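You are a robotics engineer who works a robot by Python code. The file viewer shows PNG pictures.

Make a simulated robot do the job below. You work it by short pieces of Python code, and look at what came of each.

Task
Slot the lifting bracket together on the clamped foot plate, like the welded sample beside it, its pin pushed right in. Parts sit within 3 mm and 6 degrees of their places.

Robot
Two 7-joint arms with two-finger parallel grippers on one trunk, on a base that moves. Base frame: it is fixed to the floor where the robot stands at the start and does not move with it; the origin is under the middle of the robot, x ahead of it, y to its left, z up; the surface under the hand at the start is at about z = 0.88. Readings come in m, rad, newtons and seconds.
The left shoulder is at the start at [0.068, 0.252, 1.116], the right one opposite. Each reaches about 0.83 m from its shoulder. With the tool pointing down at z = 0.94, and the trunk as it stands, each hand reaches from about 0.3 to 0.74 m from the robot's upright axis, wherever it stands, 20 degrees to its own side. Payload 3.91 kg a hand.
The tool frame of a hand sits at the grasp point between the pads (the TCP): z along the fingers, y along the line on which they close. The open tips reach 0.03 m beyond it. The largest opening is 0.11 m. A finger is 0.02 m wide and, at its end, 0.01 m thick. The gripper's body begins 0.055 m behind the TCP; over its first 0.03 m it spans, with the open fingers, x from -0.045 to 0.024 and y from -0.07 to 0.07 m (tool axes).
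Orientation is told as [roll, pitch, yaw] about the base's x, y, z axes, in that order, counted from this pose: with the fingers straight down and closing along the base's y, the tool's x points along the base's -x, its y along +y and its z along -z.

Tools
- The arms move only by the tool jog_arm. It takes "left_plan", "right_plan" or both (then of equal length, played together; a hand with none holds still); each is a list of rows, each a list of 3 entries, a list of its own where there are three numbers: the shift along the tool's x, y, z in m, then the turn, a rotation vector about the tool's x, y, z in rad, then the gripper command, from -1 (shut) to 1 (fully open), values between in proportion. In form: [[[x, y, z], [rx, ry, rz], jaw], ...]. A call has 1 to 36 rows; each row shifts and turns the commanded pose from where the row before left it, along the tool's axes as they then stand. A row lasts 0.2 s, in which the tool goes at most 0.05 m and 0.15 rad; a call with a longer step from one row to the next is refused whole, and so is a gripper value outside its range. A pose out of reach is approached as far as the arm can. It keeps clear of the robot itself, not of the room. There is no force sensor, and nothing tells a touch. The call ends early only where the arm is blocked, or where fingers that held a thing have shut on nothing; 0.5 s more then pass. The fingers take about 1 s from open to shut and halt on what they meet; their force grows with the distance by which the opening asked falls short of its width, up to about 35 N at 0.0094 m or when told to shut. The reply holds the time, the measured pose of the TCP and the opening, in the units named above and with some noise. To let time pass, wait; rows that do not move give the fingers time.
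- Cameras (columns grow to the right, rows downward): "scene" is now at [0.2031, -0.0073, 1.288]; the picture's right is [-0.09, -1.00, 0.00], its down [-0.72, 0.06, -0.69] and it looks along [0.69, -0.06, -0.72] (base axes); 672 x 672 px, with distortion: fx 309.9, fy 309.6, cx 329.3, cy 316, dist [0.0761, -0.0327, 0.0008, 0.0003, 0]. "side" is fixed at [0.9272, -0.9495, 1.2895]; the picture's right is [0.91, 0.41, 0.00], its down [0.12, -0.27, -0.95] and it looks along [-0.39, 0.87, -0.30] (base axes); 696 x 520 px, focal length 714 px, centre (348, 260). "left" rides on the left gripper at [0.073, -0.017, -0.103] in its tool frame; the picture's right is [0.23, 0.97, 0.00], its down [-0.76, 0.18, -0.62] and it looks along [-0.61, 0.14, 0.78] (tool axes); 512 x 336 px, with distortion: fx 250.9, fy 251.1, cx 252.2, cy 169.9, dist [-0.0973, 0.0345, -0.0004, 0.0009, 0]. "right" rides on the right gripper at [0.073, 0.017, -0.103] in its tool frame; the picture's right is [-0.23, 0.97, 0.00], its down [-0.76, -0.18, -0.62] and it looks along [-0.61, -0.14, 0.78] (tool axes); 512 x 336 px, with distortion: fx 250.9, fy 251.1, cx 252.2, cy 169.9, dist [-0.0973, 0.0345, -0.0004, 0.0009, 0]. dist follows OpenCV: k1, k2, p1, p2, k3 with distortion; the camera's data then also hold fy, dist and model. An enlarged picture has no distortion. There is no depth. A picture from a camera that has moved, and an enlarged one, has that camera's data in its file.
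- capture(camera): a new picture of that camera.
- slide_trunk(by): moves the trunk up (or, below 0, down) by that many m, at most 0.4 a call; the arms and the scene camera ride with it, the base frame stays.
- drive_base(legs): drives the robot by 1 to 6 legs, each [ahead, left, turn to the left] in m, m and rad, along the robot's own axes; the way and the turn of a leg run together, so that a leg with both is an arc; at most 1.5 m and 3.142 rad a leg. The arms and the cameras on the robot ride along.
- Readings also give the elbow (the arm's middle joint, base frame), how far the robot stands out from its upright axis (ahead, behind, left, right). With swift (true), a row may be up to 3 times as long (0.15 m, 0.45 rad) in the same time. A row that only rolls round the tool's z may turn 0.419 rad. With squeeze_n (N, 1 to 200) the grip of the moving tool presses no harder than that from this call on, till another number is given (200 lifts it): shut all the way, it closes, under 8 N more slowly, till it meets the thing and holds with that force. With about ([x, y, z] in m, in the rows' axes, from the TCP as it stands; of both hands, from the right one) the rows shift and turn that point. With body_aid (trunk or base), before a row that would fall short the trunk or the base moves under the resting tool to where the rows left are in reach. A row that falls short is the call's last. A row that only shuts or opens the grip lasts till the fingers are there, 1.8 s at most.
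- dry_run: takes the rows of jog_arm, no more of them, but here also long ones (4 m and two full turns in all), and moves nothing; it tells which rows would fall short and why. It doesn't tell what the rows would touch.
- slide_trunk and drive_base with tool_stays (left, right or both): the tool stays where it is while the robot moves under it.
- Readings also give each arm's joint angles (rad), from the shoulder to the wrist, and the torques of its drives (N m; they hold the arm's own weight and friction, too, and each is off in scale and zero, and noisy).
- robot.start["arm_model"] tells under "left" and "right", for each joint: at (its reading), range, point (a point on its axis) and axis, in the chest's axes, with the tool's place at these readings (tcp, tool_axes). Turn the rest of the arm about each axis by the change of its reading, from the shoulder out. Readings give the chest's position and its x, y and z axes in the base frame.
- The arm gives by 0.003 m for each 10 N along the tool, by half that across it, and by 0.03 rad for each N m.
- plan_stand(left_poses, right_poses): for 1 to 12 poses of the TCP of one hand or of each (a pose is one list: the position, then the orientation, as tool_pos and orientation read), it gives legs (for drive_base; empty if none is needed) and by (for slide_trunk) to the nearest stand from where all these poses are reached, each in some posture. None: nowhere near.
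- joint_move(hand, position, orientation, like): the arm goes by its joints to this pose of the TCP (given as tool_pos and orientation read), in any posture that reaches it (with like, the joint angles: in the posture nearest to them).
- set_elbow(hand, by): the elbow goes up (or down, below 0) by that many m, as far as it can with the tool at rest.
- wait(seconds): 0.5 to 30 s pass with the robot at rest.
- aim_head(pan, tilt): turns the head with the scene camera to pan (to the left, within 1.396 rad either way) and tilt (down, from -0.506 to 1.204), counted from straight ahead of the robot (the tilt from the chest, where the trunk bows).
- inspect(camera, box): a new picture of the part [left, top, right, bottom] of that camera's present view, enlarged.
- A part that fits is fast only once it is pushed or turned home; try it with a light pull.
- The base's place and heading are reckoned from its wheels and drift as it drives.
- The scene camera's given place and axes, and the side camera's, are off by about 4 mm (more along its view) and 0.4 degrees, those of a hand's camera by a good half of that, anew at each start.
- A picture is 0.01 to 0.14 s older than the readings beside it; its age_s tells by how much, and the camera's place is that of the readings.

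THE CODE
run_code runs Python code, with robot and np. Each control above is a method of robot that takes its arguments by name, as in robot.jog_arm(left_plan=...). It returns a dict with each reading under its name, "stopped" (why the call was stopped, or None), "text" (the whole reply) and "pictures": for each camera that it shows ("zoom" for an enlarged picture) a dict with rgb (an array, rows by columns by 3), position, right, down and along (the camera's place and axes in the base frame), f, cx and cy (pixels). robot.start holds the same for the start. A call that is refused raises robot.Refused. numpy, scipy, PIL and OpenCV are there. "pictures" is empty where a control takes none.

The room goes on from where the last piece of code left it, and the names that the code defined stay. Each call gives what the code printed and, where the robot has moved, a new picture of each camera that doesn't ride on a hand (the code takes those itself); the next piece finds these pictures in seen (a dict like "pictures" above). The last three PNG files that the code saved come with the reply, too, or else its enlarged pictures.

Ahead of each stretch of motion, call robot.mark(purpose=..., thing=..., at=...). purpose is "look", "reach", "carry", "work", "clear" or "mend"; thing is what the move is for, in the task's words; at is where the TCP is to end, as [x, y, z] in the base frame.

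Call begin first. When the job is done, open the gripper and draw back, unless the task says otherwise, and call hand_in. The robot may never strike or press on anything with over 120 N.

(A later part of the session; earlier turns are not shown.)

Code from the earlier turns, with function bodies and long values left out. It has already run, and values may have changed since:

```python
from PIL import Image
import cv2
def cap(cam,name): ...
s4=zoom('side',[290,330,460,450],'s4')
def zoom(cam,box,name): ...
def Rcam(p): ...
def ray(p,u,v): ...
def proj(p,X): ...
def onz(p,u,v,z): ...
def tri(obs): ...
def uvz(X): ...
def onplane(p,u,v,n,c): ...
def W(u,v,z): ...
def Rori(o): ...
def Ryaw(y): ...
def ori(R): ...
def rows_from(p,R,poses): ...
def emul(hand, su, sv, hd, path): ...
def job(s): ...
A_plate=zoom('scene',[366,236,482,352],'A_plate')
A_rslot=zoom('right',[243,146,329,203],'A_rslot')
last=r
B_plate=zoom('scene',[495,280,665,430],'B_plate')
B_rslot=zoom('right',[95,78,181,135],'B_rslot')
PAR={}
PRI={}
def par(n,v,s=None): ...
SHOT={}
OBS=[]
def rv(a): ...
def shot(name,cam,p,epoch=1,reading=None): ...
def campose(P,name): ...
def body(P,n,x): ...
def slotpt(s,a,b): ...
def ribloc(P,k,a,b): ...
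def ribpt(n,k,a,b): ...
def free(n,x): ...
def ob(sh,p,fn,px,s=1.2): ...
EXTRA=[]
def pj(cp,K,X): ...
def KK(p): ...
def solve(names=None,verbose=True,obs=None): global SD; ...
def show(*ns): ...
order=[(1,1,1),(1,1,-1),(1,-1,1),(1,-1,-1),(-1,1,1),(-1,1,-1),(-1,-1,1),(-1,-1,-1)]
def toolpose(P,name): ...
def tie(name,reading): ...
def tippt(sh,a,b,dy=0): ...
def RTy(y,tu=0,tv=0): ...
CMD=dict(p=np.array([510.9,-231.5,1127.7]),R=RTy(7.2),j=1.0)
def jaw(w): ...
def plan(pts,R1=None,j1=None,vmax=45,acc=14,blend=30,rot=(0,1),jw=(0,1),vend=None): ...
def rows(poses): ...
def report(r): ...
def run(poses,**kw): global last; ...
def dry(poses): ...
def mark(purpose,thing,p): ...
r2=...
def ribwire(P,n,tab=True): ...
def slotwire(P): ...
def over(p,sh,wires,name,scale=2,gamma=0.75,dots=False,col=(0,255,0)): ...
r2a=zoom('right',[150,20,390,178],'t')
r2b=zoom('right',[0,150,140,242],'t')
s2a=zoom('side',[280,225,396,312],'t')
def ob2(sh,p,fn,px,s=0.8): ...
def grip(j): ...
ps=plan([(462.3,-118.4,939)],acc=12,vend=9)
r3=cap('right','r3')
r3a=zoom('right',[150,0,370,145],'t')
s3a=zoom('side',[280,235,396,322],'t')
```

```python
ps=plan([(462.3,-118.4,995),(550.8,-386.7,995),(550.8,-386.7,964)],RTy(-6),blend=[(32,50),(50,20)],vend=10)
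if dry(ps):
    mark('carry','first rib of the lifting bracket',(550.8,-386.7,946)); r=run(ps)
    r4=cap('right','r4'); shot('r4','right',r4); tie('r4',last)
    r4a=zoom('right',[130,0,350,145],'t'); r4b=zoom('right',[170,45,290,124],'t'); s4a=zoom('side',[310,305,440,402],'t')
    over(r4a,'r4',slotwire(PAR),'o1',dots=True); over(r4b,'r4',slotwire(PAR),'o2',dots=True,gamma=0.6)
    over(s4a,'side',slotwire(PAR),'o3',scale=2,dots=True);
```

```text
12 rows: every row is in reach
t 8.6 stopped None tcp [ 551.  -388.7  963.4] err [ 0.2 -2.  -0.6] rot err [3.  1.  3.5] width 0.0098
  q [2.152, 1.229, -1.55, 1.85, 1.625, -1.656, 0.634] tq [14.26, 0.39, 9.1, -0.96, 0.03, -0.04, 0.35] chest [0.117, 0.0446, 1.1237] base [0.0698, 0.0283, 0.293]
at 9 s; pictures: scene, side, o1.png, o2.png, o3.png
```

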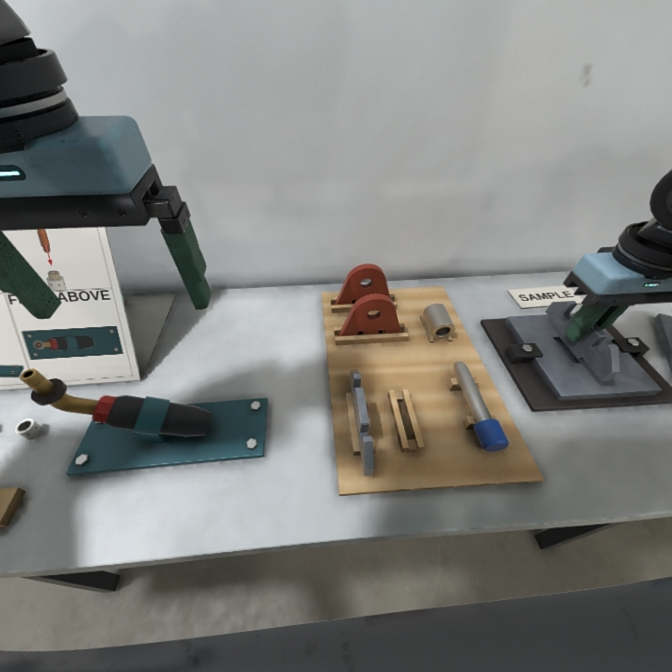

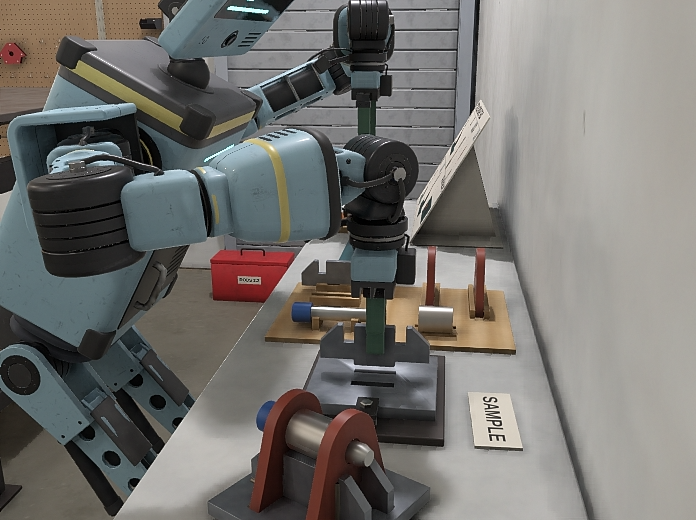

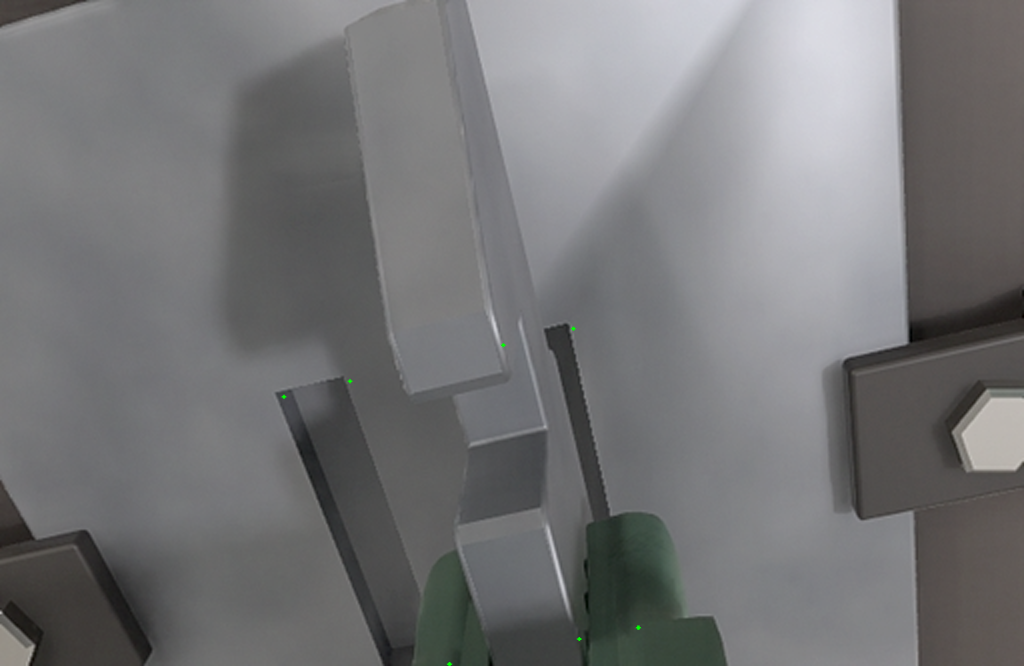

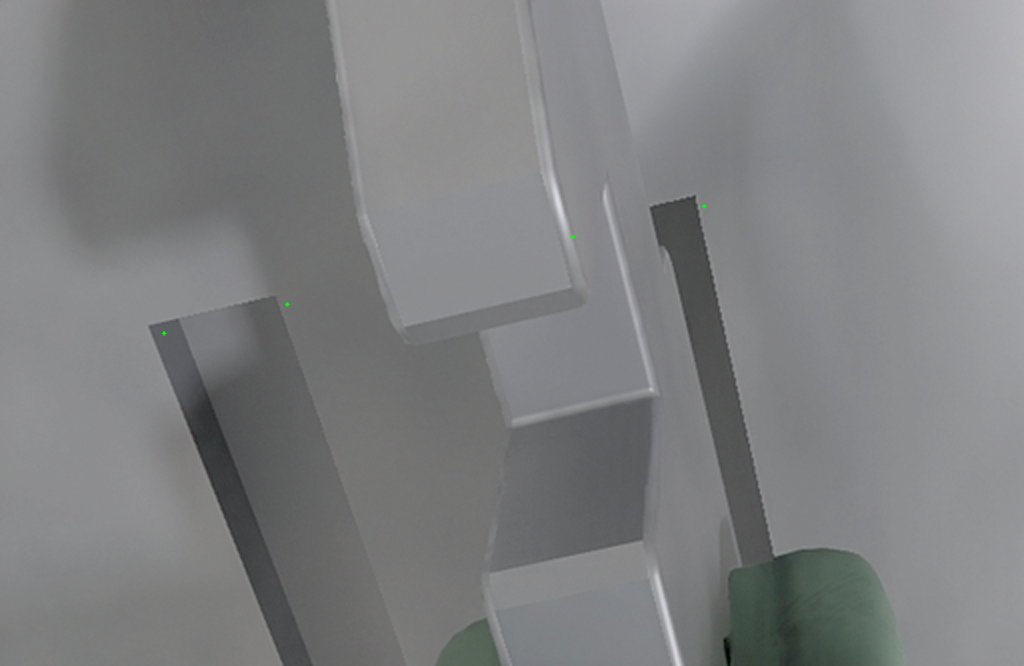

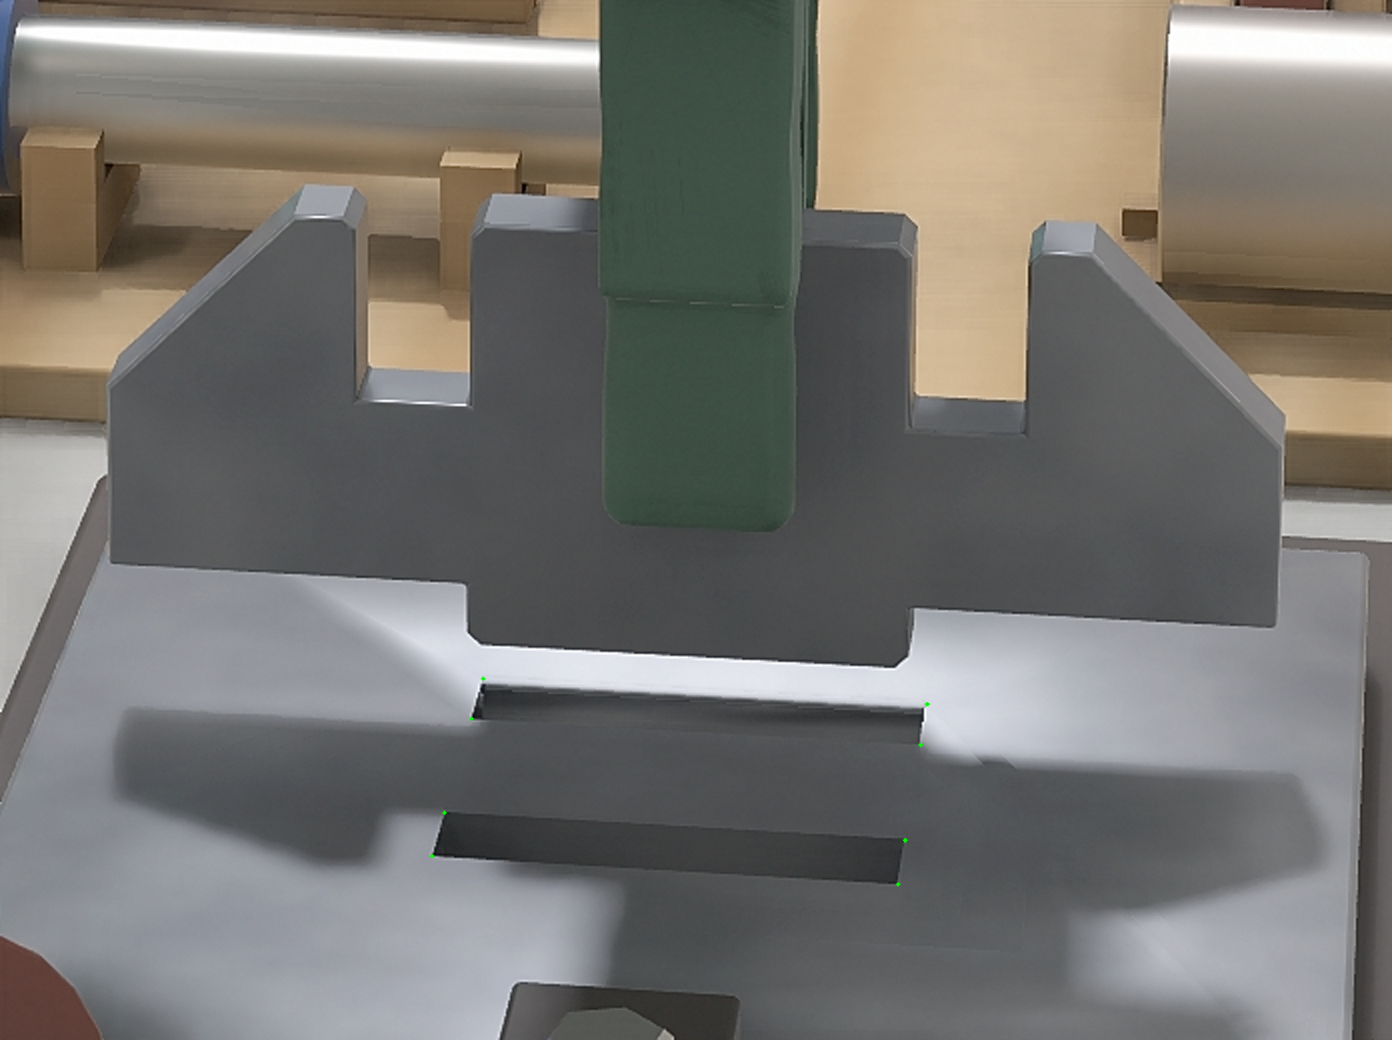

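```python
from scipy.ndimage import map_coordinates, gaussian_filter1d
LOBS=[]
def findedge(p,a,b,t0,t1,search=4,pol=0,seg=6):
    im=p['rgb'].astype(float)**0.75; H,Wd=im.shape[:2]; d=(b-a)/np.linalg.norm(b-a); nrm=np.array([-d[1],d[0]])
    L=np.linalg.norm(b-a)*(t1-t0); n=max(2,int(L/seg)); out=[]
    s=np.arange(-search-3,search+3.01,0.25)
    for t in np.linspace(t0,t1,n):
        c=a+(b-a)*t
        if not(4<c[0]<Wd-5 and 4<c[1]<H-5): continue
        q=c[None,None]+s[:,None,None]*nrm+np.arange(-3,3.1,1)[None,:,None]*d-0.5
        pr=np.stack([map_coordinates(im[...,k],[q[...,1],q[...,0]],order=1,mode='nearest').mean(1) for k in range(3)],1)
        g=gaussian_filter1d(pr,3,axis=0,order=1); g=np.linalg.norm(g,axis=1) if pol==0 else pol*g.sum(1)
        g[np.abs(s)>search]=-1e9; i=g.argmax()
        if abs(s[i])>=search: continue
        out.append((t,s[i]+0.25*0.5*(g[i-1]-g[i+1])/(g[i-1]-2*g[i]+g[i+1]-1e-9)))
    if len(out)<2: return None
    o=np.array(out); w=np.ones(len(o)); co=np.array([0,np.median(o[:,1])])
    for it in range(8):
        e=o[:,1]-np.polyval(co,o[:,0]); w=1/np.sqrt(1+(e/0.4)**2); co=np.polyfit(o[:,0],o[:,1],1,w=w)
    ts=(o[0,0],o[-1,0])
    return [a+(b-a)*t+nrm*np.polyval(co,t) for t in ts],[round(float(np.polyval(co,t)),1) for t in ts],float(np.median(np.abs(e)))
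def lob(sh,p,fa,fb,t0=0.1,t1=0.9,search=4,pol=0,s=0.4,tag=''):
    cp=campose(PAR,sh); e=findedge(p,pj(cp,KK(p),fa(PAR)),pj(cp,KK(p),fb(PAR)),t0,t1,search,pol)
    if e is None: print(tag,'no edge'); return
    if e[2]>0.5: print(tag,'ragged',e[1:]); return
    for q in e[0]: LOBS.append((sh,KK(p),fa,fb,q,s,tag))
    p.setdefault('found',[]).append(e[0])
def lres(C,P,o):
    sh,K,fa,fb,q,s,_=o; a=pj(C[sh],K,fa(P)); b=pj(C[sh],K,fb(P)); d=b-a
    return (d[0]*(q[1]-a[1])-d[1]*(q[0]-a[0]))/np.hypot(*d)/s
def solve(names=None,verbose=True):
    names=names or list(PAR); idx=np.cumsum([0]+[len(PAR[n]) for n in names]); O=OBS
    def unpack(x):
        P=dict(PAR)
        for i,n in enumerate(names): P[n]=x[idx[i]:idx[i+1]]
        return P
    def res(x):
        P=unpack(x); C={n:campose(P,n) for n in SHOT}
        r=[(pj(C[sh],K,fn(P))-px)/s for sh,K,fn,px,s in O]
        r+=[np.array([lres(C,P,o) for o in LOBS])]
        r+=[(P[n]-PRI[n][0])/PRI[n][1] for n in names if n in PRI]
        r+=[np.atleast_1d(f(P)) for f in EXTRA]
        return np.concatenate(r)
    x=np.concatenate([PAR[n] for n in names])
    for it in range(2):
        r=res(x); J=np.array([(res(x+0.01*e)-r)/0.01 for e in np.eye(len(x))]).T; Hi=np.linalg.inv(J.T@J)
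        for k in range(3): x=x-Hi@J.T@r; r=res(x)
    PAR.update(unpack(x))
    global SD,COV; sd=np.sqrt(np.diag(Hi)); SD={n:sd[idx[i]:idx[i+1]] for i,n in enumerate(names)}; COV=(Hi,x,unpack)
    if verbose:
        a=r[:2*len(O)].reshape(-1,2); b=r[2*len(O):2*len(O)+len(LOBS)]
        print('rms',a.std().round(2),[(o[0],o[3].tolist(),(e*o[4]).round(1).tolist()) for o,e in zip(O,a) if np.abs(e).max()>2.8])
        if len(b): print('lines',b.std().round(2),[(o[0],o[6],round(float(e*o[5]),1)) for o,e in zip(LOBS,b) if abs(e)>2.5])
def est(f):
    Hi,x,un=COV; y=f(un(x)); J=np.array([(f(un(x+0.01*e))-y)/0.01 for e in np.eye(len(x))]).T
    return y.round(2),np.sqrt(np.diag(J@Hi@J.T)).round(2)
def relp(n,loc,ref):
    def f(P):
        Q=rv([0,0,P['plate'][3]]); return np.r_[Q.T@(body(P,n,loc(P))-P['plate'][:3])-np.array(ref(P)),P[n][3:5],P[n][5]-P['plate'][3]]
    return f
par('tab',[25,7.5,2],3); par('ribt',[10],0.2)
def tabpt(n,k,a,b):
    def f(P):
        hl,d,c=P['tab']; H=P['rib'][9]; x,z=dict(root=(hl,-H),side=(hl,-H-d+c),bot=(hl-c,-H-d))[k]
        return body(P,n,[a*x,b*(P['ribt'][0]/2-0.05),z])
    return f
def ribe(n,k,a,b,ins=0.07):
    def f(P):
        x=ribloc(P,k,a,b); x[1]=b*(P['ribt'][0]/2-ins); return body(P,n,x)
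    return f
def held(n,sh,axis=1,s=(0.15,2,2)):
    def f(P):
        o,R=toolpose(P,sh); ax=rv(P[n][3:])[:,axis]
        return np.array([(o+15*R[:,2]-P[n][:3])@ax/s[0],1000*(ax@R[:,0])/s[1],1000*(ax@R[:,2])/s[2]])
    EXTRA.append(f)
par('h1',[550.3,-388,964,0,0,-4],[10,10,10,30,30,30]); held('h1','r4')
for k,a,px in [('bo',-1,(111,563)),('sh',-1,(108,385)),('no',-1,(357,402)),('ni',-1,(472,406)),('ni',1,(907,430)),('no',1,(1026,436)),('bo',1,(1276,628)),('sh',1,(1282,447)),('mt',-1,(486,225)),('mt',1,(896,249)),('te',-1,(295,217)),('ot',-1,(342,219)),('ot',1,(1044,253)),('te',1,(1091,256))]: ob2('side',s4a,ribpt('h1',k,a,-1),px,1)
for k,a,px in [('root',-1,(466,583)),('root',1,(912,608)),('bot',-1,(483,645)),('bot',1,(893,667))]: ob2('side',s4a,tabpt('h1',k,a,-1),px,0.8)
for k,a,b,px in [('sh',-1,-1,(346,33)),('ni',-1,-1,(470,446)),('ni',-1,1,(546,428)),('mc',-1,-1,(457,526)),('mc',-1,1,(544,507)),('mt',-1,-1,(460,546)),('mt',-1,1,(548,526)),('no',-1,1,(520,316)),('ot',-1,-1,(407,393)),('ot',-1,1,(505,371))]: ob2('r4',r4a,ribpt('h1',k,a,b),px,1)
for o,px in [((1,-1,1),(696,196)),((-1,-1,1),(276,296)),((-1,-1,-1),(149,326))]: ob2('r4',r4b,slotpt(*o),px,0.7)
solve(); show('h1','tab','plate','slot')
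r4c=zoom('right',[90,90,260,202],'t'); r4d=zoom('right',[270,60,440,172],'t')
c4=zoom('scene',[520,285,632,397],'t'); shot('sc4','scene',c4)
over(r4c,'r4',slotwire(PAR)+[[PAR['boltR']]]+ribwire(PAR,'h1'),'o1',dots=True); over(r4d,'r4',[[PAR['boltL'],PAR['pFL']]],'o2',dots=True)
over(c4,'sc4',slotwire(PAR)+ribwire(PAR,'h1')[:1]+[[PAR['boltL'],PAR['pNL']]],'o3',dots=True);
```

```text
rms 0.65 []
h1 [ 549.14 -388.6   963.74    1.92    1.46   -2.31] +- [0.41 0.42 0.79 2.   2.   1.85]
tab [25.15  7.4   1.98] +- [0.14 0.18 0.18]
plate [ 549.8  -403.87  902.82   -5.43] +- [0.44 0.46 0.83 1.87]
slot [50.96 10.51 34.01] +- [0.13 0.07 0.1 ]
at 9 s; pictures: o1.png, o2.png, o3.png
```

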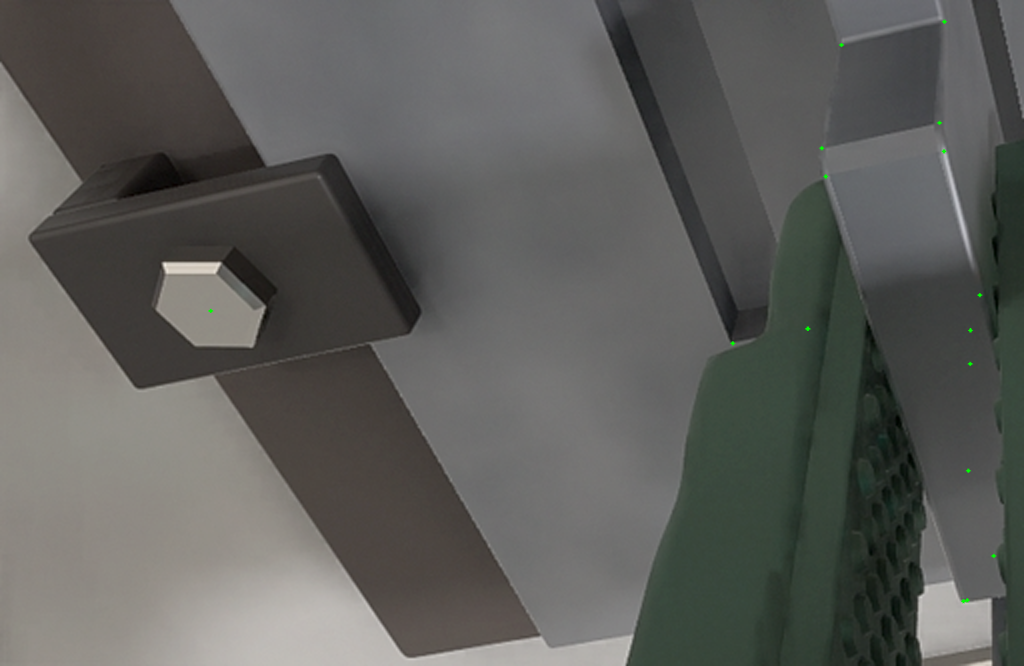

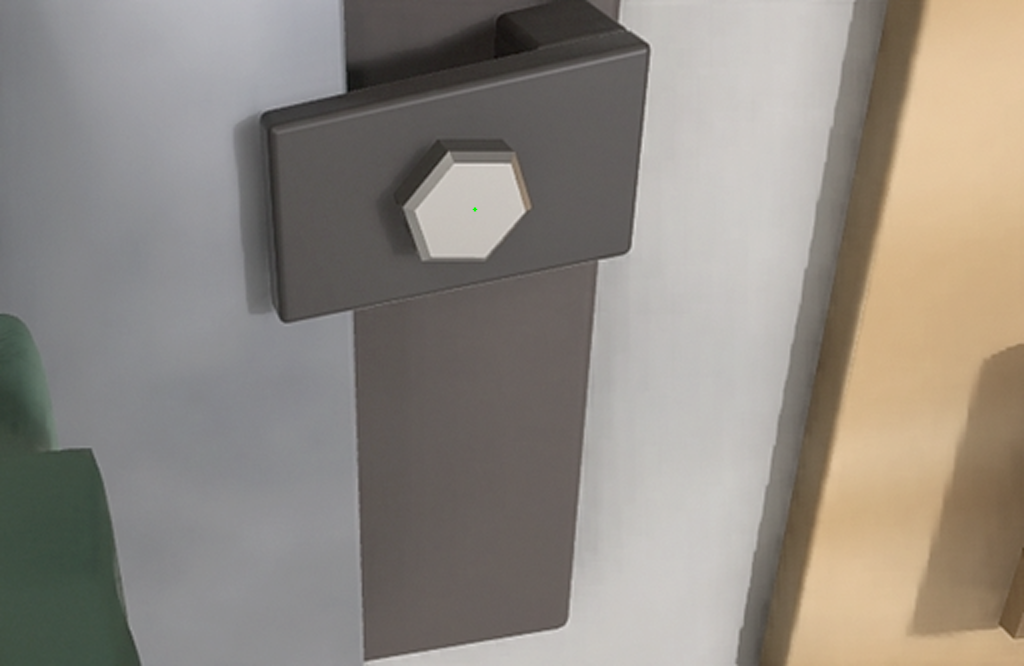

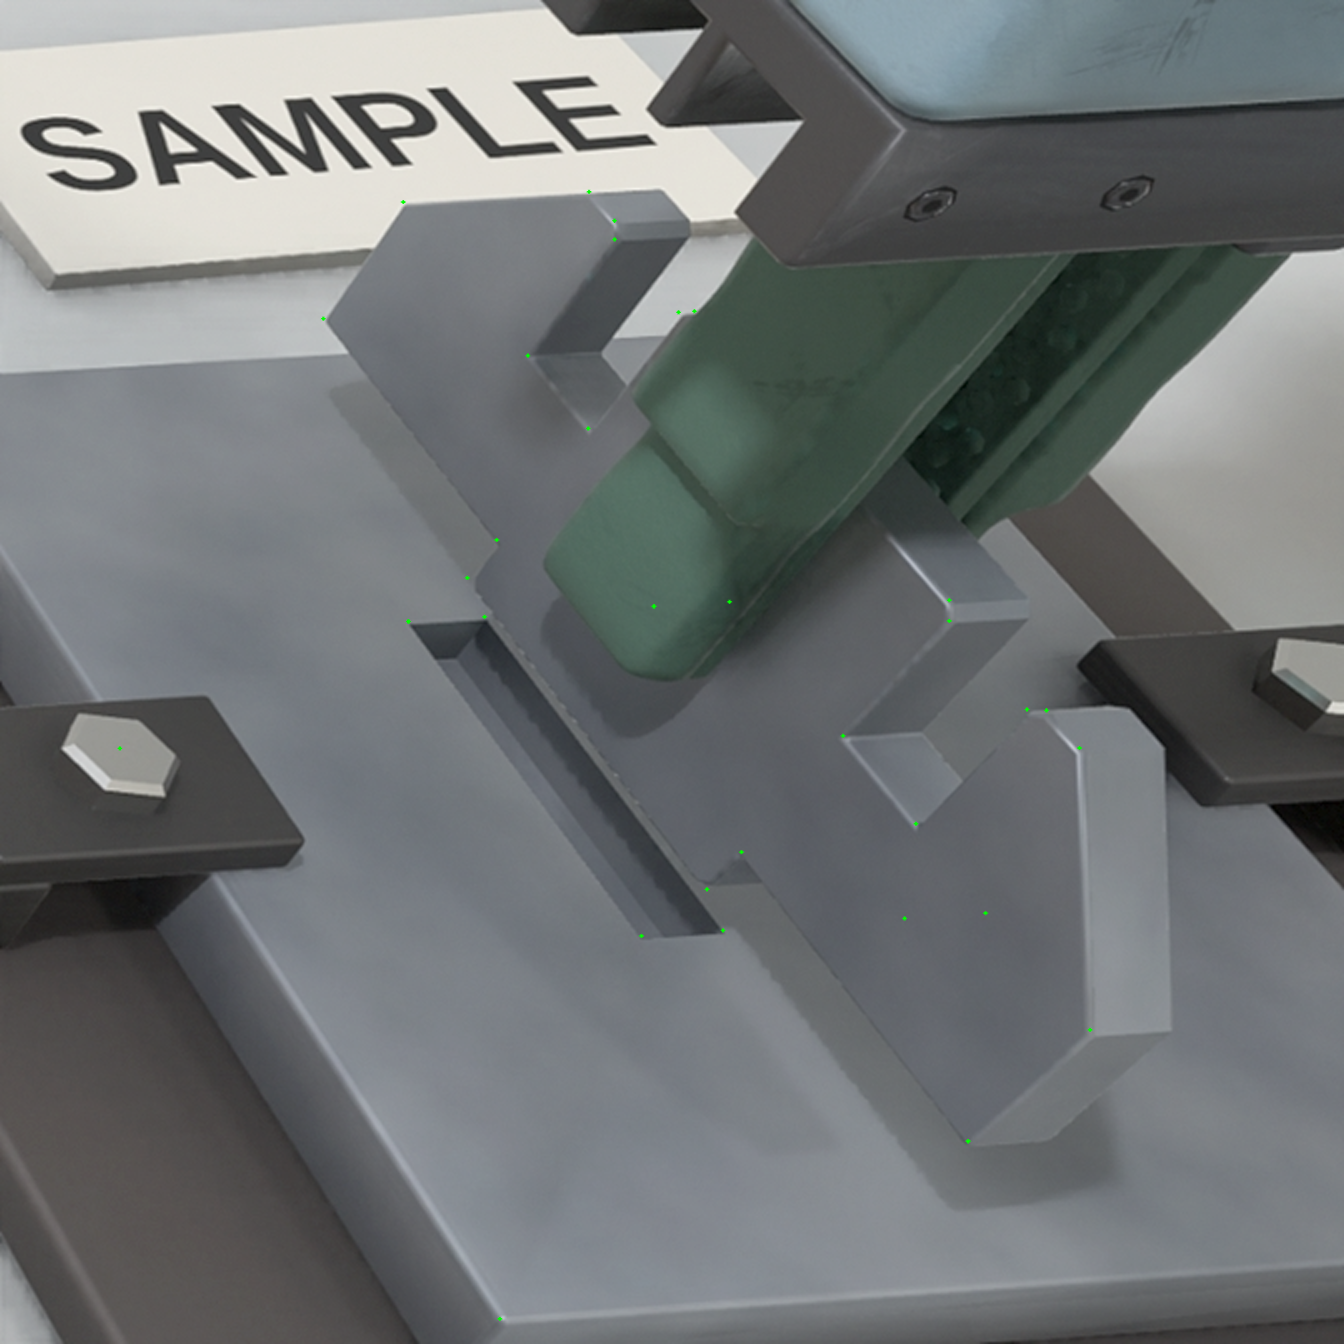

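```python
ob2('r4',r4c,free('boltR',0),(207,310),0.8); ob2('r4',r4d,free('boltL',0),(470,210),0.8); ob2('r4',r4c,slotpt(-1,1,-1),(731,343),0.7)
for o,px in [((1,1,1),(408,623)),((1,-1,1),(643,938)),((1,-1,-1),(724,932))]: ob2('sc4',c4,slotpt(*o),px,0.7)
ob2('sc4',c4,free('boltL',0),(120,750),0.8); ob2('sc4',c4,free('pNL',0),(501,1320),1)
for k,a,b,px in [('bo',1,1,(326,320)),('sh',1,1,(405,205)),('no',1,1,(529,357)),('ni',1,1,(589,432)),('ni',-1,1,(842,738)),('no',-1,1,(916,828)),('sh',-1,1,(1093,1035)),('bo',-1,1,(970,1144)),('sh',-1,-1,(1171,1031)),('mt',-1,1,(950,602)),('mt',-1,-1,(1028,598))]: ob2('sc4',c4,ribpt('h1',k,a,b),px,1)
def slotlines(sh,p,which,**kw):
    for s_,b,t0,t1 in which: lob(sh,p,slotpt(s_,-1,b),slotpt(s_,1,b),t0,t1,tag='slot%d%d'%(s_,b),**kw)
allw=[(s_,b,.1,.9) for s_ in (1,-1) for b in (1,-1)]
for sh,p in [('sc0',A_plate),('sc1',B_plate),('side',s4),('r0',A_rslot),('r1',B_rslot),('r2',r2b)]: slotlines(sh,p,allw,search=2.5)
slotlines('r4',r4b,[(1,1,.03,.5),(-1,1,.03,.5),(-1,-1,.03,.5)]); slotlines('r4',r4c,[(-1,-1,.3,.95)]); slotlines('sc4',c4,[(1,1,.05,.95)],search=2.5)
lob('r4',r4b,tabpt('h1','bot',-1,1),tabpt('h1','bot',1,1),.03,.42,tag='tab')
lob('r4',r4a,ribe('h1','bo',-1,1),tabpt('h1','root',-1,1),.2,.9,tag='bottom')
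lob('r4',r4a,ribe('h1','sh',-1,-1),ribe('h1','te',-1,-1),.1,.9,tag='slope',search=2.5)
lob('r4',r4c,ribe('h1','mt',-1,-1),ribe('h1','mt',1,-1),.05,.6,tag='top',search=3)
lob('side',s4a,tabpt('h1','bot',-1,-1),tabpt('h1','bot',1,-1),tag='tabside',search=2.5)
lob('sc4',c4,tabpt('h1','bot',-1,1),tabpt('h1','bot',1,1),tag='tabscene',search=2.5,s=0.8)
solve(); show('h1','tab','plate','slot','ribt','rib','m_right','m_side','m_scene')
tabc=lambda P:[0,0,-P['rib'][9]-P['tab'][1]]
print(est(relp('h1',tabc,lambda P:[0,P['slot'][2]/2,0])))
print(toolpose(PAR,'r4'),CMD)
```

```text
rms 0.67 []
lines 0.88 [('side', 'slot11', 1.8), ('side', 'slot11', 1.7)]
h1 [ 549.2  -388.55  963.53    2.57    0.1    -2.69] +- [0.4  0.41 0.77 1.58 1.37 1.41]
tab [25.15  7.45  1.97] +- [0.14 0.11 0.18]
plate [ 549.97 -403.82  902.52   -5.6 ] +- [0.42 0.44 0.8  1.51]
slot [50.99 10.66 34.  ] +- [0.12 0.04 0.07]
ribt [10.] +- [0.09]
rib [ 9.31 24.58 37.41  1.55  1.74 22.17 44.19 65.75 21.84 43.5 ] +- [0.07 0.08 0.11 0.07 0.17 0.12 0.17 0.15 0.13 0.15]
m_right [ 1.11 -0.43  2.9   0.65 -1.69  2.61] +- [0.21 0.46 0.64 1.11 1.14 1.1 ]
m_side [ 4.3   3.19 -1.47 -4.99  3.27 -1.61] +- [1.57 1.53 2.   1.4  1.61 1.24]
m_scene [ 6.75 -1.17 -1.55 -3.63  1.35 -0.65] +- [0.83 0.87 1.06 1.31 1.47 1.27]
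(array([-0.87, -1.61, 10.05,  2.57,  0.1 ,  2.91]), array([0.08, 0.06, 0.08, 1.58, 1.37, 1.25]))
(array([ 550.8812, -388.5347,  962.9186]), array([[-1.    ,  0.0019, -0.0003],
       [ 0.0019,  1.    ,  0.0016],
       [ 0.0003,  0.0016, -1.    ]])) {'p': array([ 550.8, -386.7,  964. ]), 'R': array([[-1.   ,  0.006,  0.   ],
       [ 0.006,  1.   ,  0.   ],
       [ 0.   ,  0.   , -1.   ]]), 'j': np.float64(-1.0)}
at 9 s; pictures: none, as the robot has not moved
```

```python
def attach(n,sh):
    o,R=campose(PAR,sh); return R@(PAR[n][:3]-o), R@rv(PAR[n][3:])
ATT={}
_body=body
def body(P,n,x):
    if n in ATT:
        sh,(t,Q)=ATT[n]; o,R=campose(P,sh); return o+R.T@(t+Q@np.array(x,float))
    return _body(P,n,x)
def pose_of(P,n):
    o=body(P,n,[0,0,0]); Q=np.array([body(P,n,e)-o for e in np.eye(3)]).T; return np.r_[o,1000*cv2.Rodrigues(Q)[0].ravel()]
def relp(n,loc,ref):
    def f(P):
        Q=rv([0,0,P['plate'][3]]); b=pose_of(P,n); return np.r_[Q.T@(body(P,n,loc(P))-P['plate'][:3])-np.array(ref(P)),b[3:5],b[5]-P['plate'][3]]
    return f
def newshot(name):
    p=robot.capture(camera='right')['pictures']['right']; shot(name,'right',p); tie(name,last); return p
att1=attach('h1','r4')
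def rel(d,rot=(0,0,0),j=None,base=None):
    b=base or (CMD['p'],CMD['R'],CMD['j']); return (b[0]+np.array(d,float),rv(rot)@b[1],b[2] if j is None else j)
r=run([rel((0.87,1.72,-4.5),(-2,0,-2.9)),rel((0.87,1.72,-8.2),(-2,0,-2.9))])
r5=newshot('r5'); ATT['h1b']=('r5',att1)
r5b=zoom('right',[170,35,290,114],'t'); s5a=zoom('side',[310,305,440,402],'t')
solve(['s_r5'],False)
over(r5b,'r5',slotwire(PAR)+ribwire(PAR,'h1b'),'o2',dots=True,gamma=0.6); over(s5a,'side',slotwire(PAR)+ribwire(PAR,'h1b')[1:],'o3',dots=True);
```

```text
t 9.2 stopped None tcp [ 552.9 -386.7  956.1] err [ 1.2 -1.7  0.3] rot err [ 2.  -0.  -3.6] width 0.0098
  q [2.138, 1.222, -1.553, 1.847, 1.614, -1.641, 0.646] tq [13.83, 0.13, 9.1, -1.38, -0.04, 0.14, 0.3] chest [0.117, 0.0446, 1.1237] base [0.0698, 0.0283, 0.293]
at 9 s; pictures: scene, side, t.png, o2.png, o3.png
```

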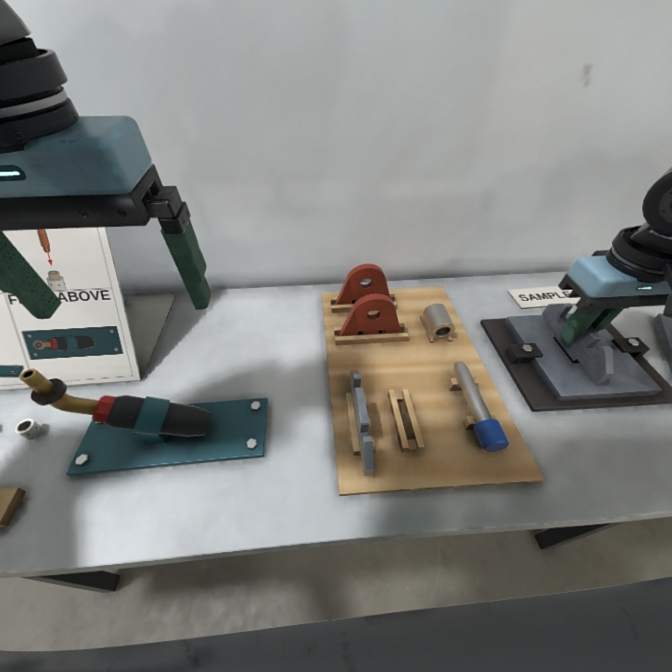

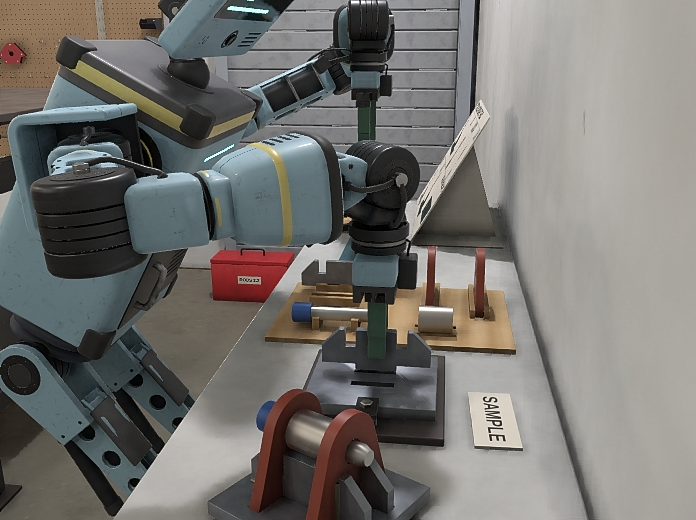

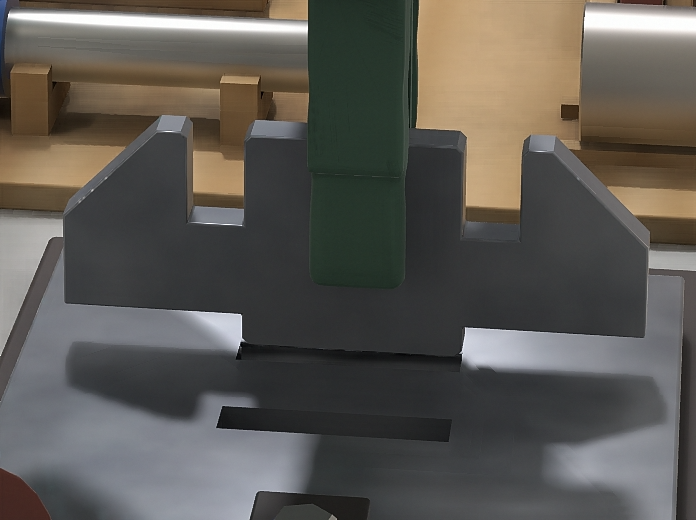

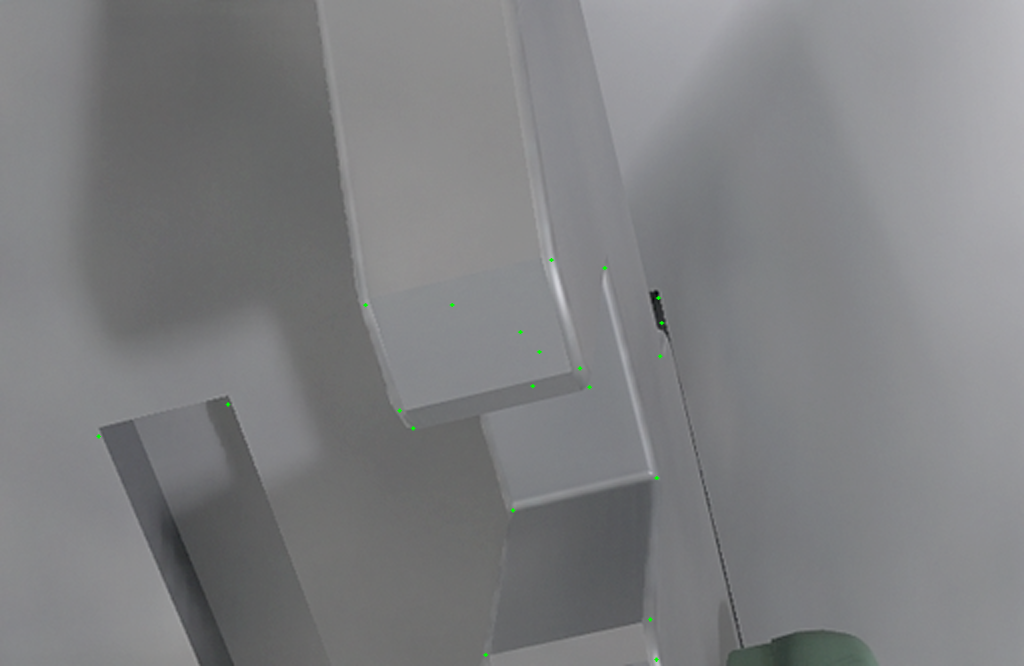

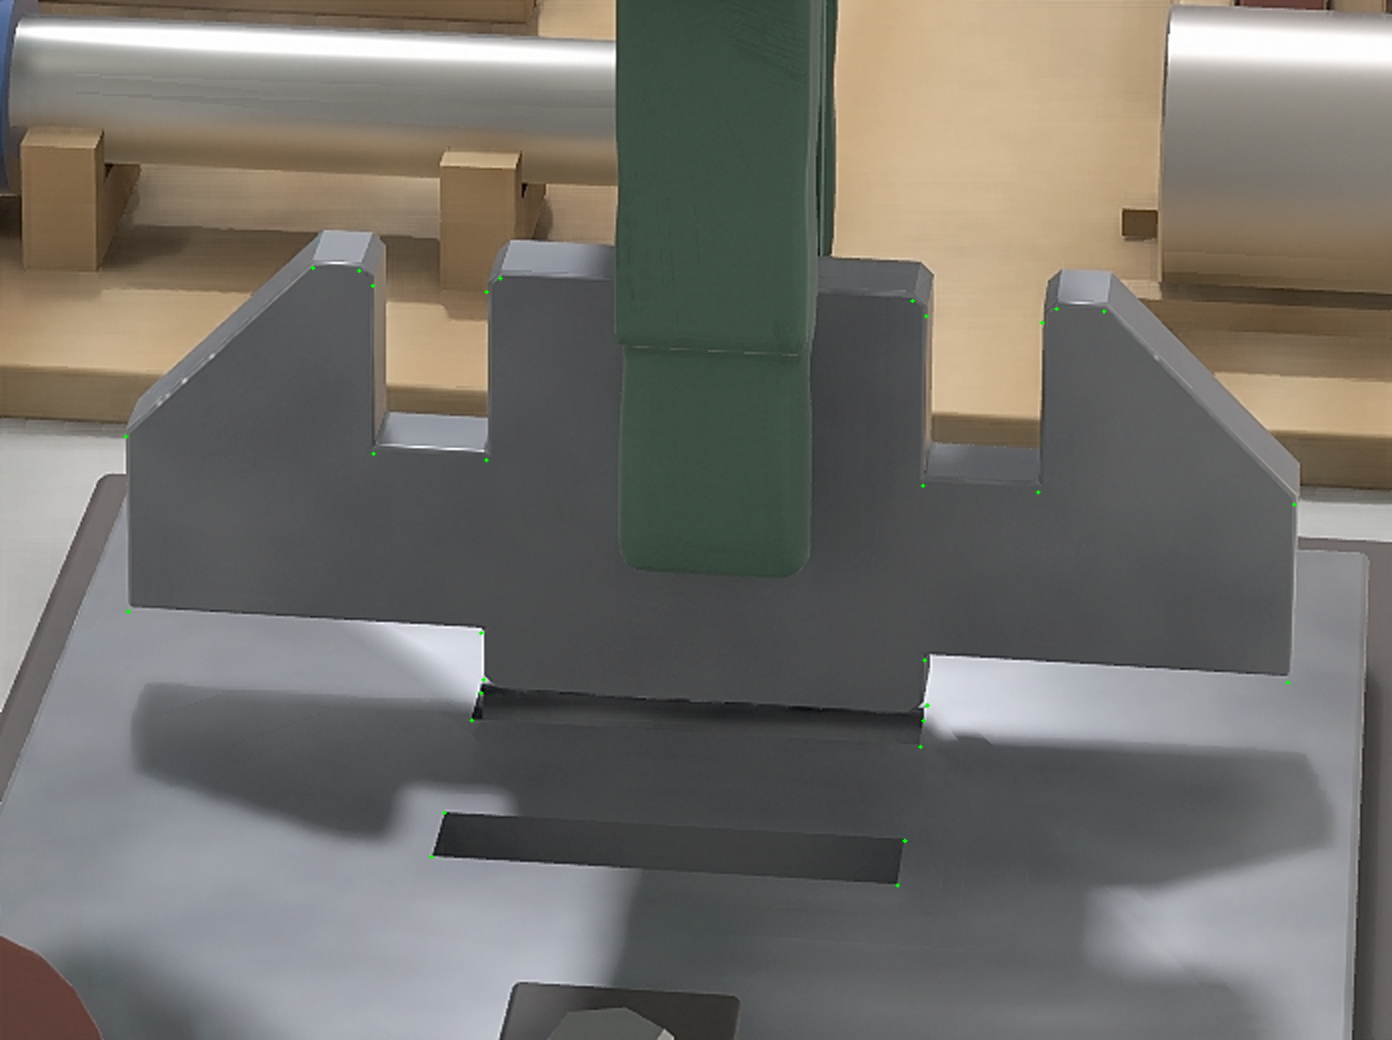

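```python
r6=newshot('r6'); ATT['h1b']=('r6',att1)
r6b=zoom('right',[170,35,290,114],'t'); s6a=zoom('side',[310,305,440,402],'t')
def ribside(p,n,search):
    for a in (1,-1):
        lob('side',p,ribe(n,'bo',a,-1),tabpt(n,'root',a,-1),.45,.9,search=search,tag='b')
        lob('side',p,tabpt(n,'root',a,-1),tabpt(n,'side',a,-1),.3,.8,search=search,tag='e',s=1) if a<0 else None
    lob('side',p,ribe(n,'bo',-1,-1),ribe(n,'sh',-1,-1),.2,.9,search=search,tag='end',s=0.7)
solve(['s_r6'],False)
slotlines('r6',r6b,[(-1,1,.03,.4),(-1,-1,.03,.4)],search=8); lob('r6',r6b,slotpt(-1,-1,1),slotpt(-1,-1,-1),.1,.9,search=8,tag='slotend')
ribside(s6a,'h1b',6)
solve(['s_r6']); print(est(relp('h1b',tabc,lambda P:[0,P['slot'][2]/2,0])))
over(r6b,'r6',slotwire(PAR)+ribwire(PAR,'h1b'),'o2',dots=True,gamma=0.6); over(s6a,'side',slotwire(PAR)+ribwire(PAR,'h1b')[1:],'o3',dots=True,scale=1);
def zoom(cam,box,name=None):
    p=robot.inspect(camera=cam,box=box)['pictures']['zoom']
    if name and name!='t': Image.fromarray(p['rgb']).save(name+'.png')
    return p
import os; os.remove('t.png')
```

```text
rms 0.67 []
lines 0.83 [('side', 'slot11', 1.8), ('side', 'slot11', 1.7)]
(array([ 0.93,  0.51,  3.57,  2.05,  0.16, -7.19]), array([0.04, 0.03, 0.05, 0.7 , 0.61, 0.66]))
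at 9 s; pictures: o2.png, o3.png
```

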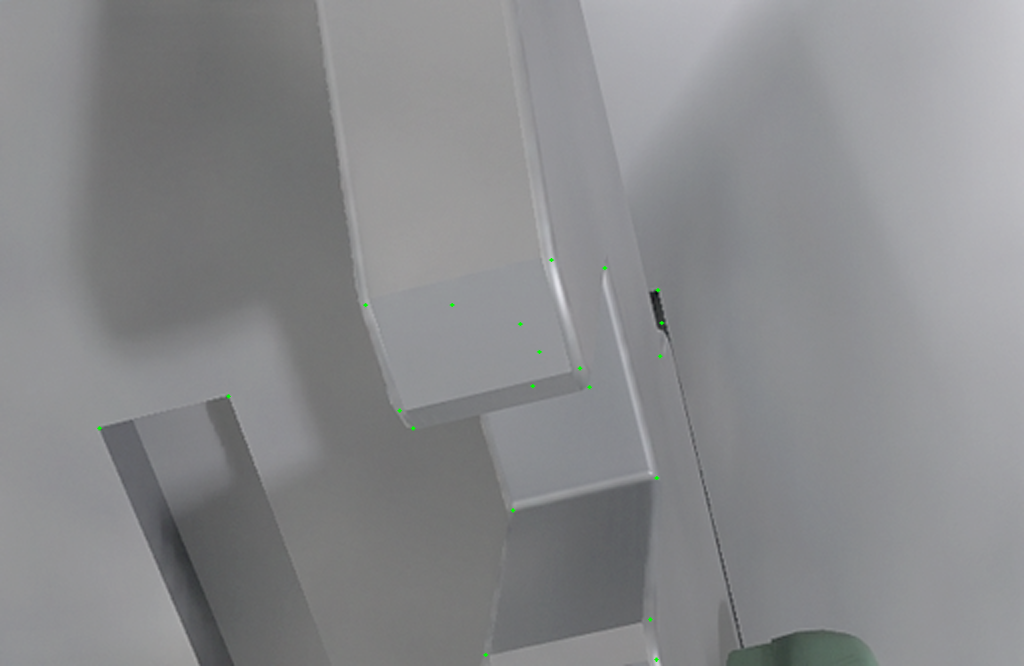

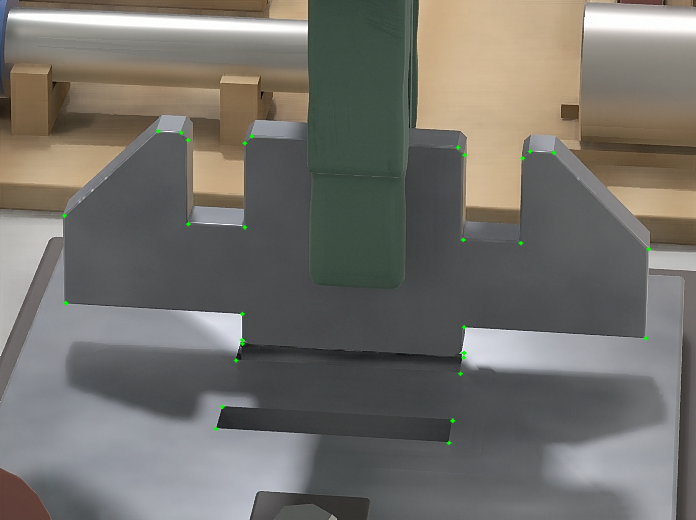

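```python
r=run([rel((-0.7,-0.5,-2.7),(0,0,4)),rel((-0.7,-0.5,-7),(0,0,4))])
def ribcheck(name,n,att,ref,other,box=[170,30,290,109],search=8):
    newshot(name); ATT[n]=(name,att)
    pb=zoom('right',box); pa=zoom('side',[310,310,440,407])
    solve(['s_'+name],False)
    if other:
        slotlines(name,pb,[(other,1,.03,.4),(other,-1,.03,.4)],search=search); lob(name,pb,slotpt(other,-1,1),slotpt(other,-1,-1),.1,.9,search=search,tag='slotend')
    solve(['s_'+name],False)
    lob('side',pa,ribe(n,'bo',-1,-1),ribe(n,'sh',-1,-1),.5,.9,search=6,tag='end',s=0.7)
    for a in (1,-1): lob('side',pa,ribe(n,'sh',a,1),ribe(n,'te',a,1),.4,.9,search=6,tag='slope',s=0.7)
    solve(['s_'+name]); print(est(relp(n,tabc,lambda P:[0,ref*P['slot'][2]/2,0])))
    over(pb,name,slotwire(PAR)+ribwire(PAR,n),'o2',dots=True,gamma=0.6); over(pa,'side',slotwire(PAR)+ribwire(PAR,n)[1:],'o3',dots=True,scale=1)
    return pb,pa
ribcheck('r7','h1c',att1,1,-1);
```

```text
t 10.1 stopped None tcp [ 551.4 -386.3  948.4] err [ 0.5 -0.8 -0.4] rot err [ 4.  -3.   1.4] width 0.0098
  q [2.122, 1.229, -1.559, 1.855, 1.604, -1.623, 0.639] tq [13.33, 0.53, 8.85, -1.43, 0.0, 0.08, 0.26] chest [0.117, 0.0446, 1.1237] base [0.0698, 0.0283, 0.293]
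rms 0.67 []
lines 0.82 [('side', 'slot11', 1.8), ('side', 'slot11', 1.7)]
(array([-0.45,  0.27, -4.72,  2.91, -1.86,  2.19]), array([0.05, 0.05, 0.1 , 0.7 , 0.69, 0.68]))
at 10 s; pictures: scene, side, o2.png, o3.png
```

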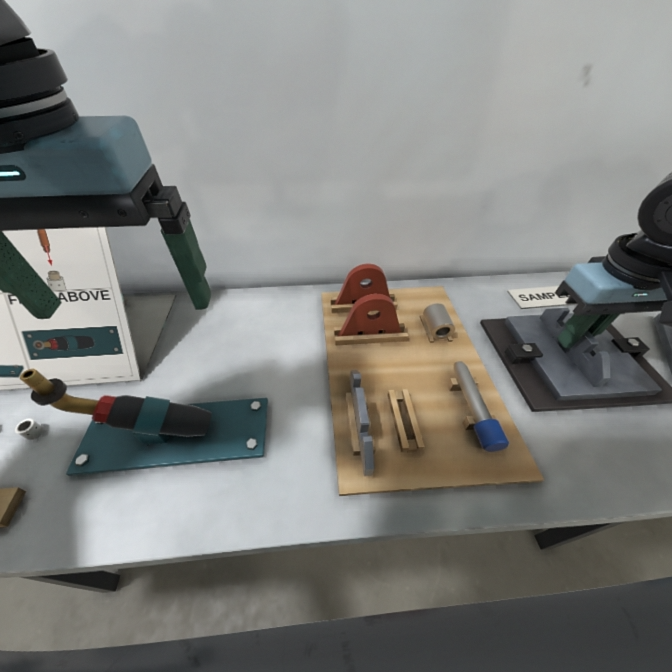

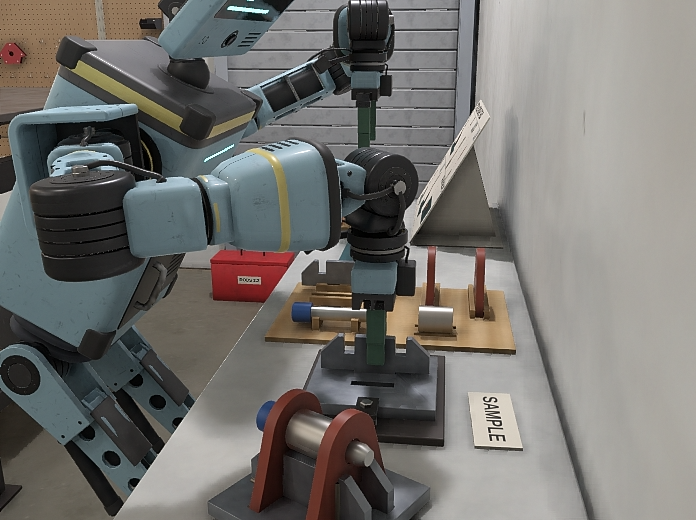

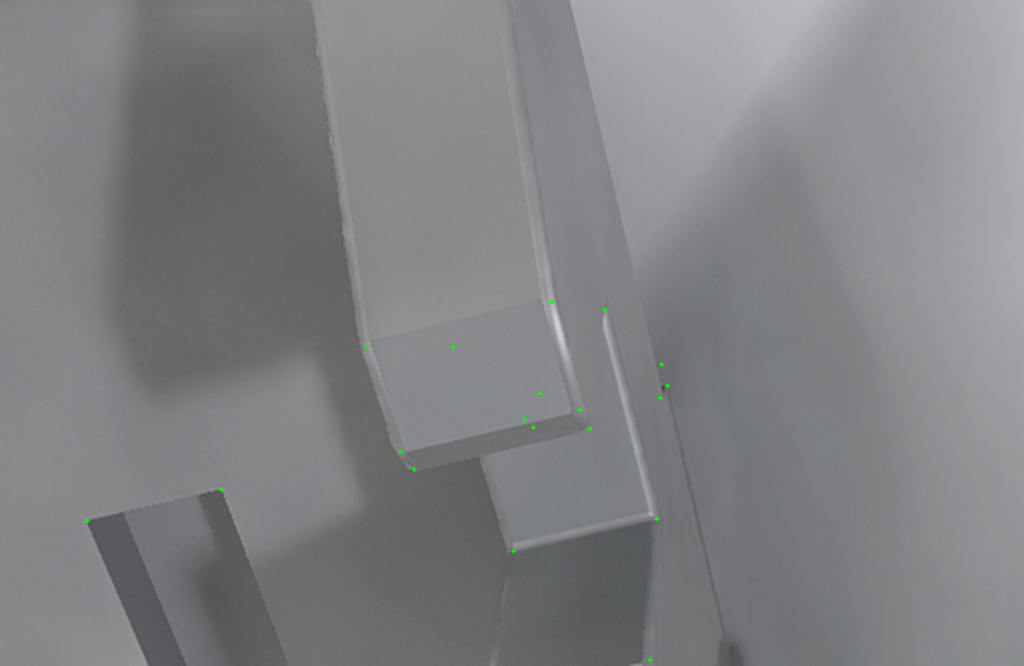

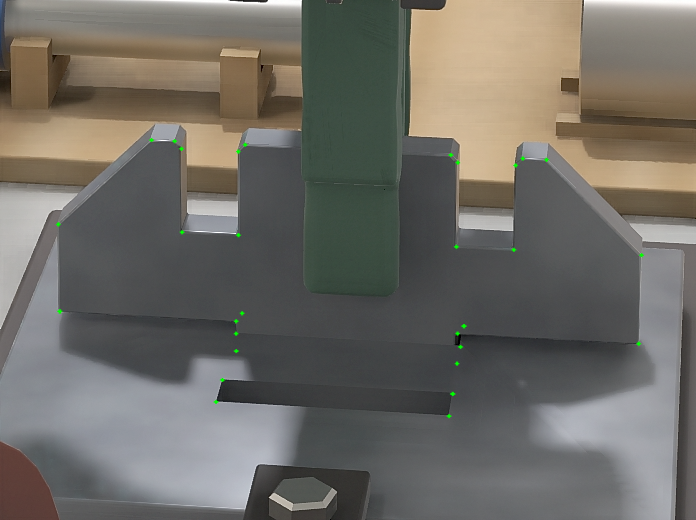

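```python
mark('work','first rib of the lifting bracket',CMD['p']+[0.3,-0.2,-5])
r=run([rel((0.3,-0.25,-5),(0,0,-1))])
ribcheck('r8','h1d',att1,1,-1);
```

```text
t 10.6 stopped None tcp [ 551.5 -387.8  946.8] err [ 0.3 -2.1  3. ] rot err [ 2.  -1.   4.4] width 0.0098
  q [2.115, 1.227, -1.559, 1.852, 1.6, -1.618, 0.635] tq [11.55, 0.02, 7.0, -1.05, 0.08, -0.02, 0.36] chest [0.117, 0.0437, 1.1248] base [0.0698, 0.0283, 0.293]
rms 0.67 []
lines 0.81 [('side', 'slot11', 1.8), ('side', 'slot11', 1.7)]
(array([-0.25, -0.02, -7.06,  1.41, -0.38,  3.09]), array([0.05, 0.05, 0.1 , 0.7 , 0.69, 0.69]))
at 11 s; pictures: scene, side, o2.png, o3.png
```

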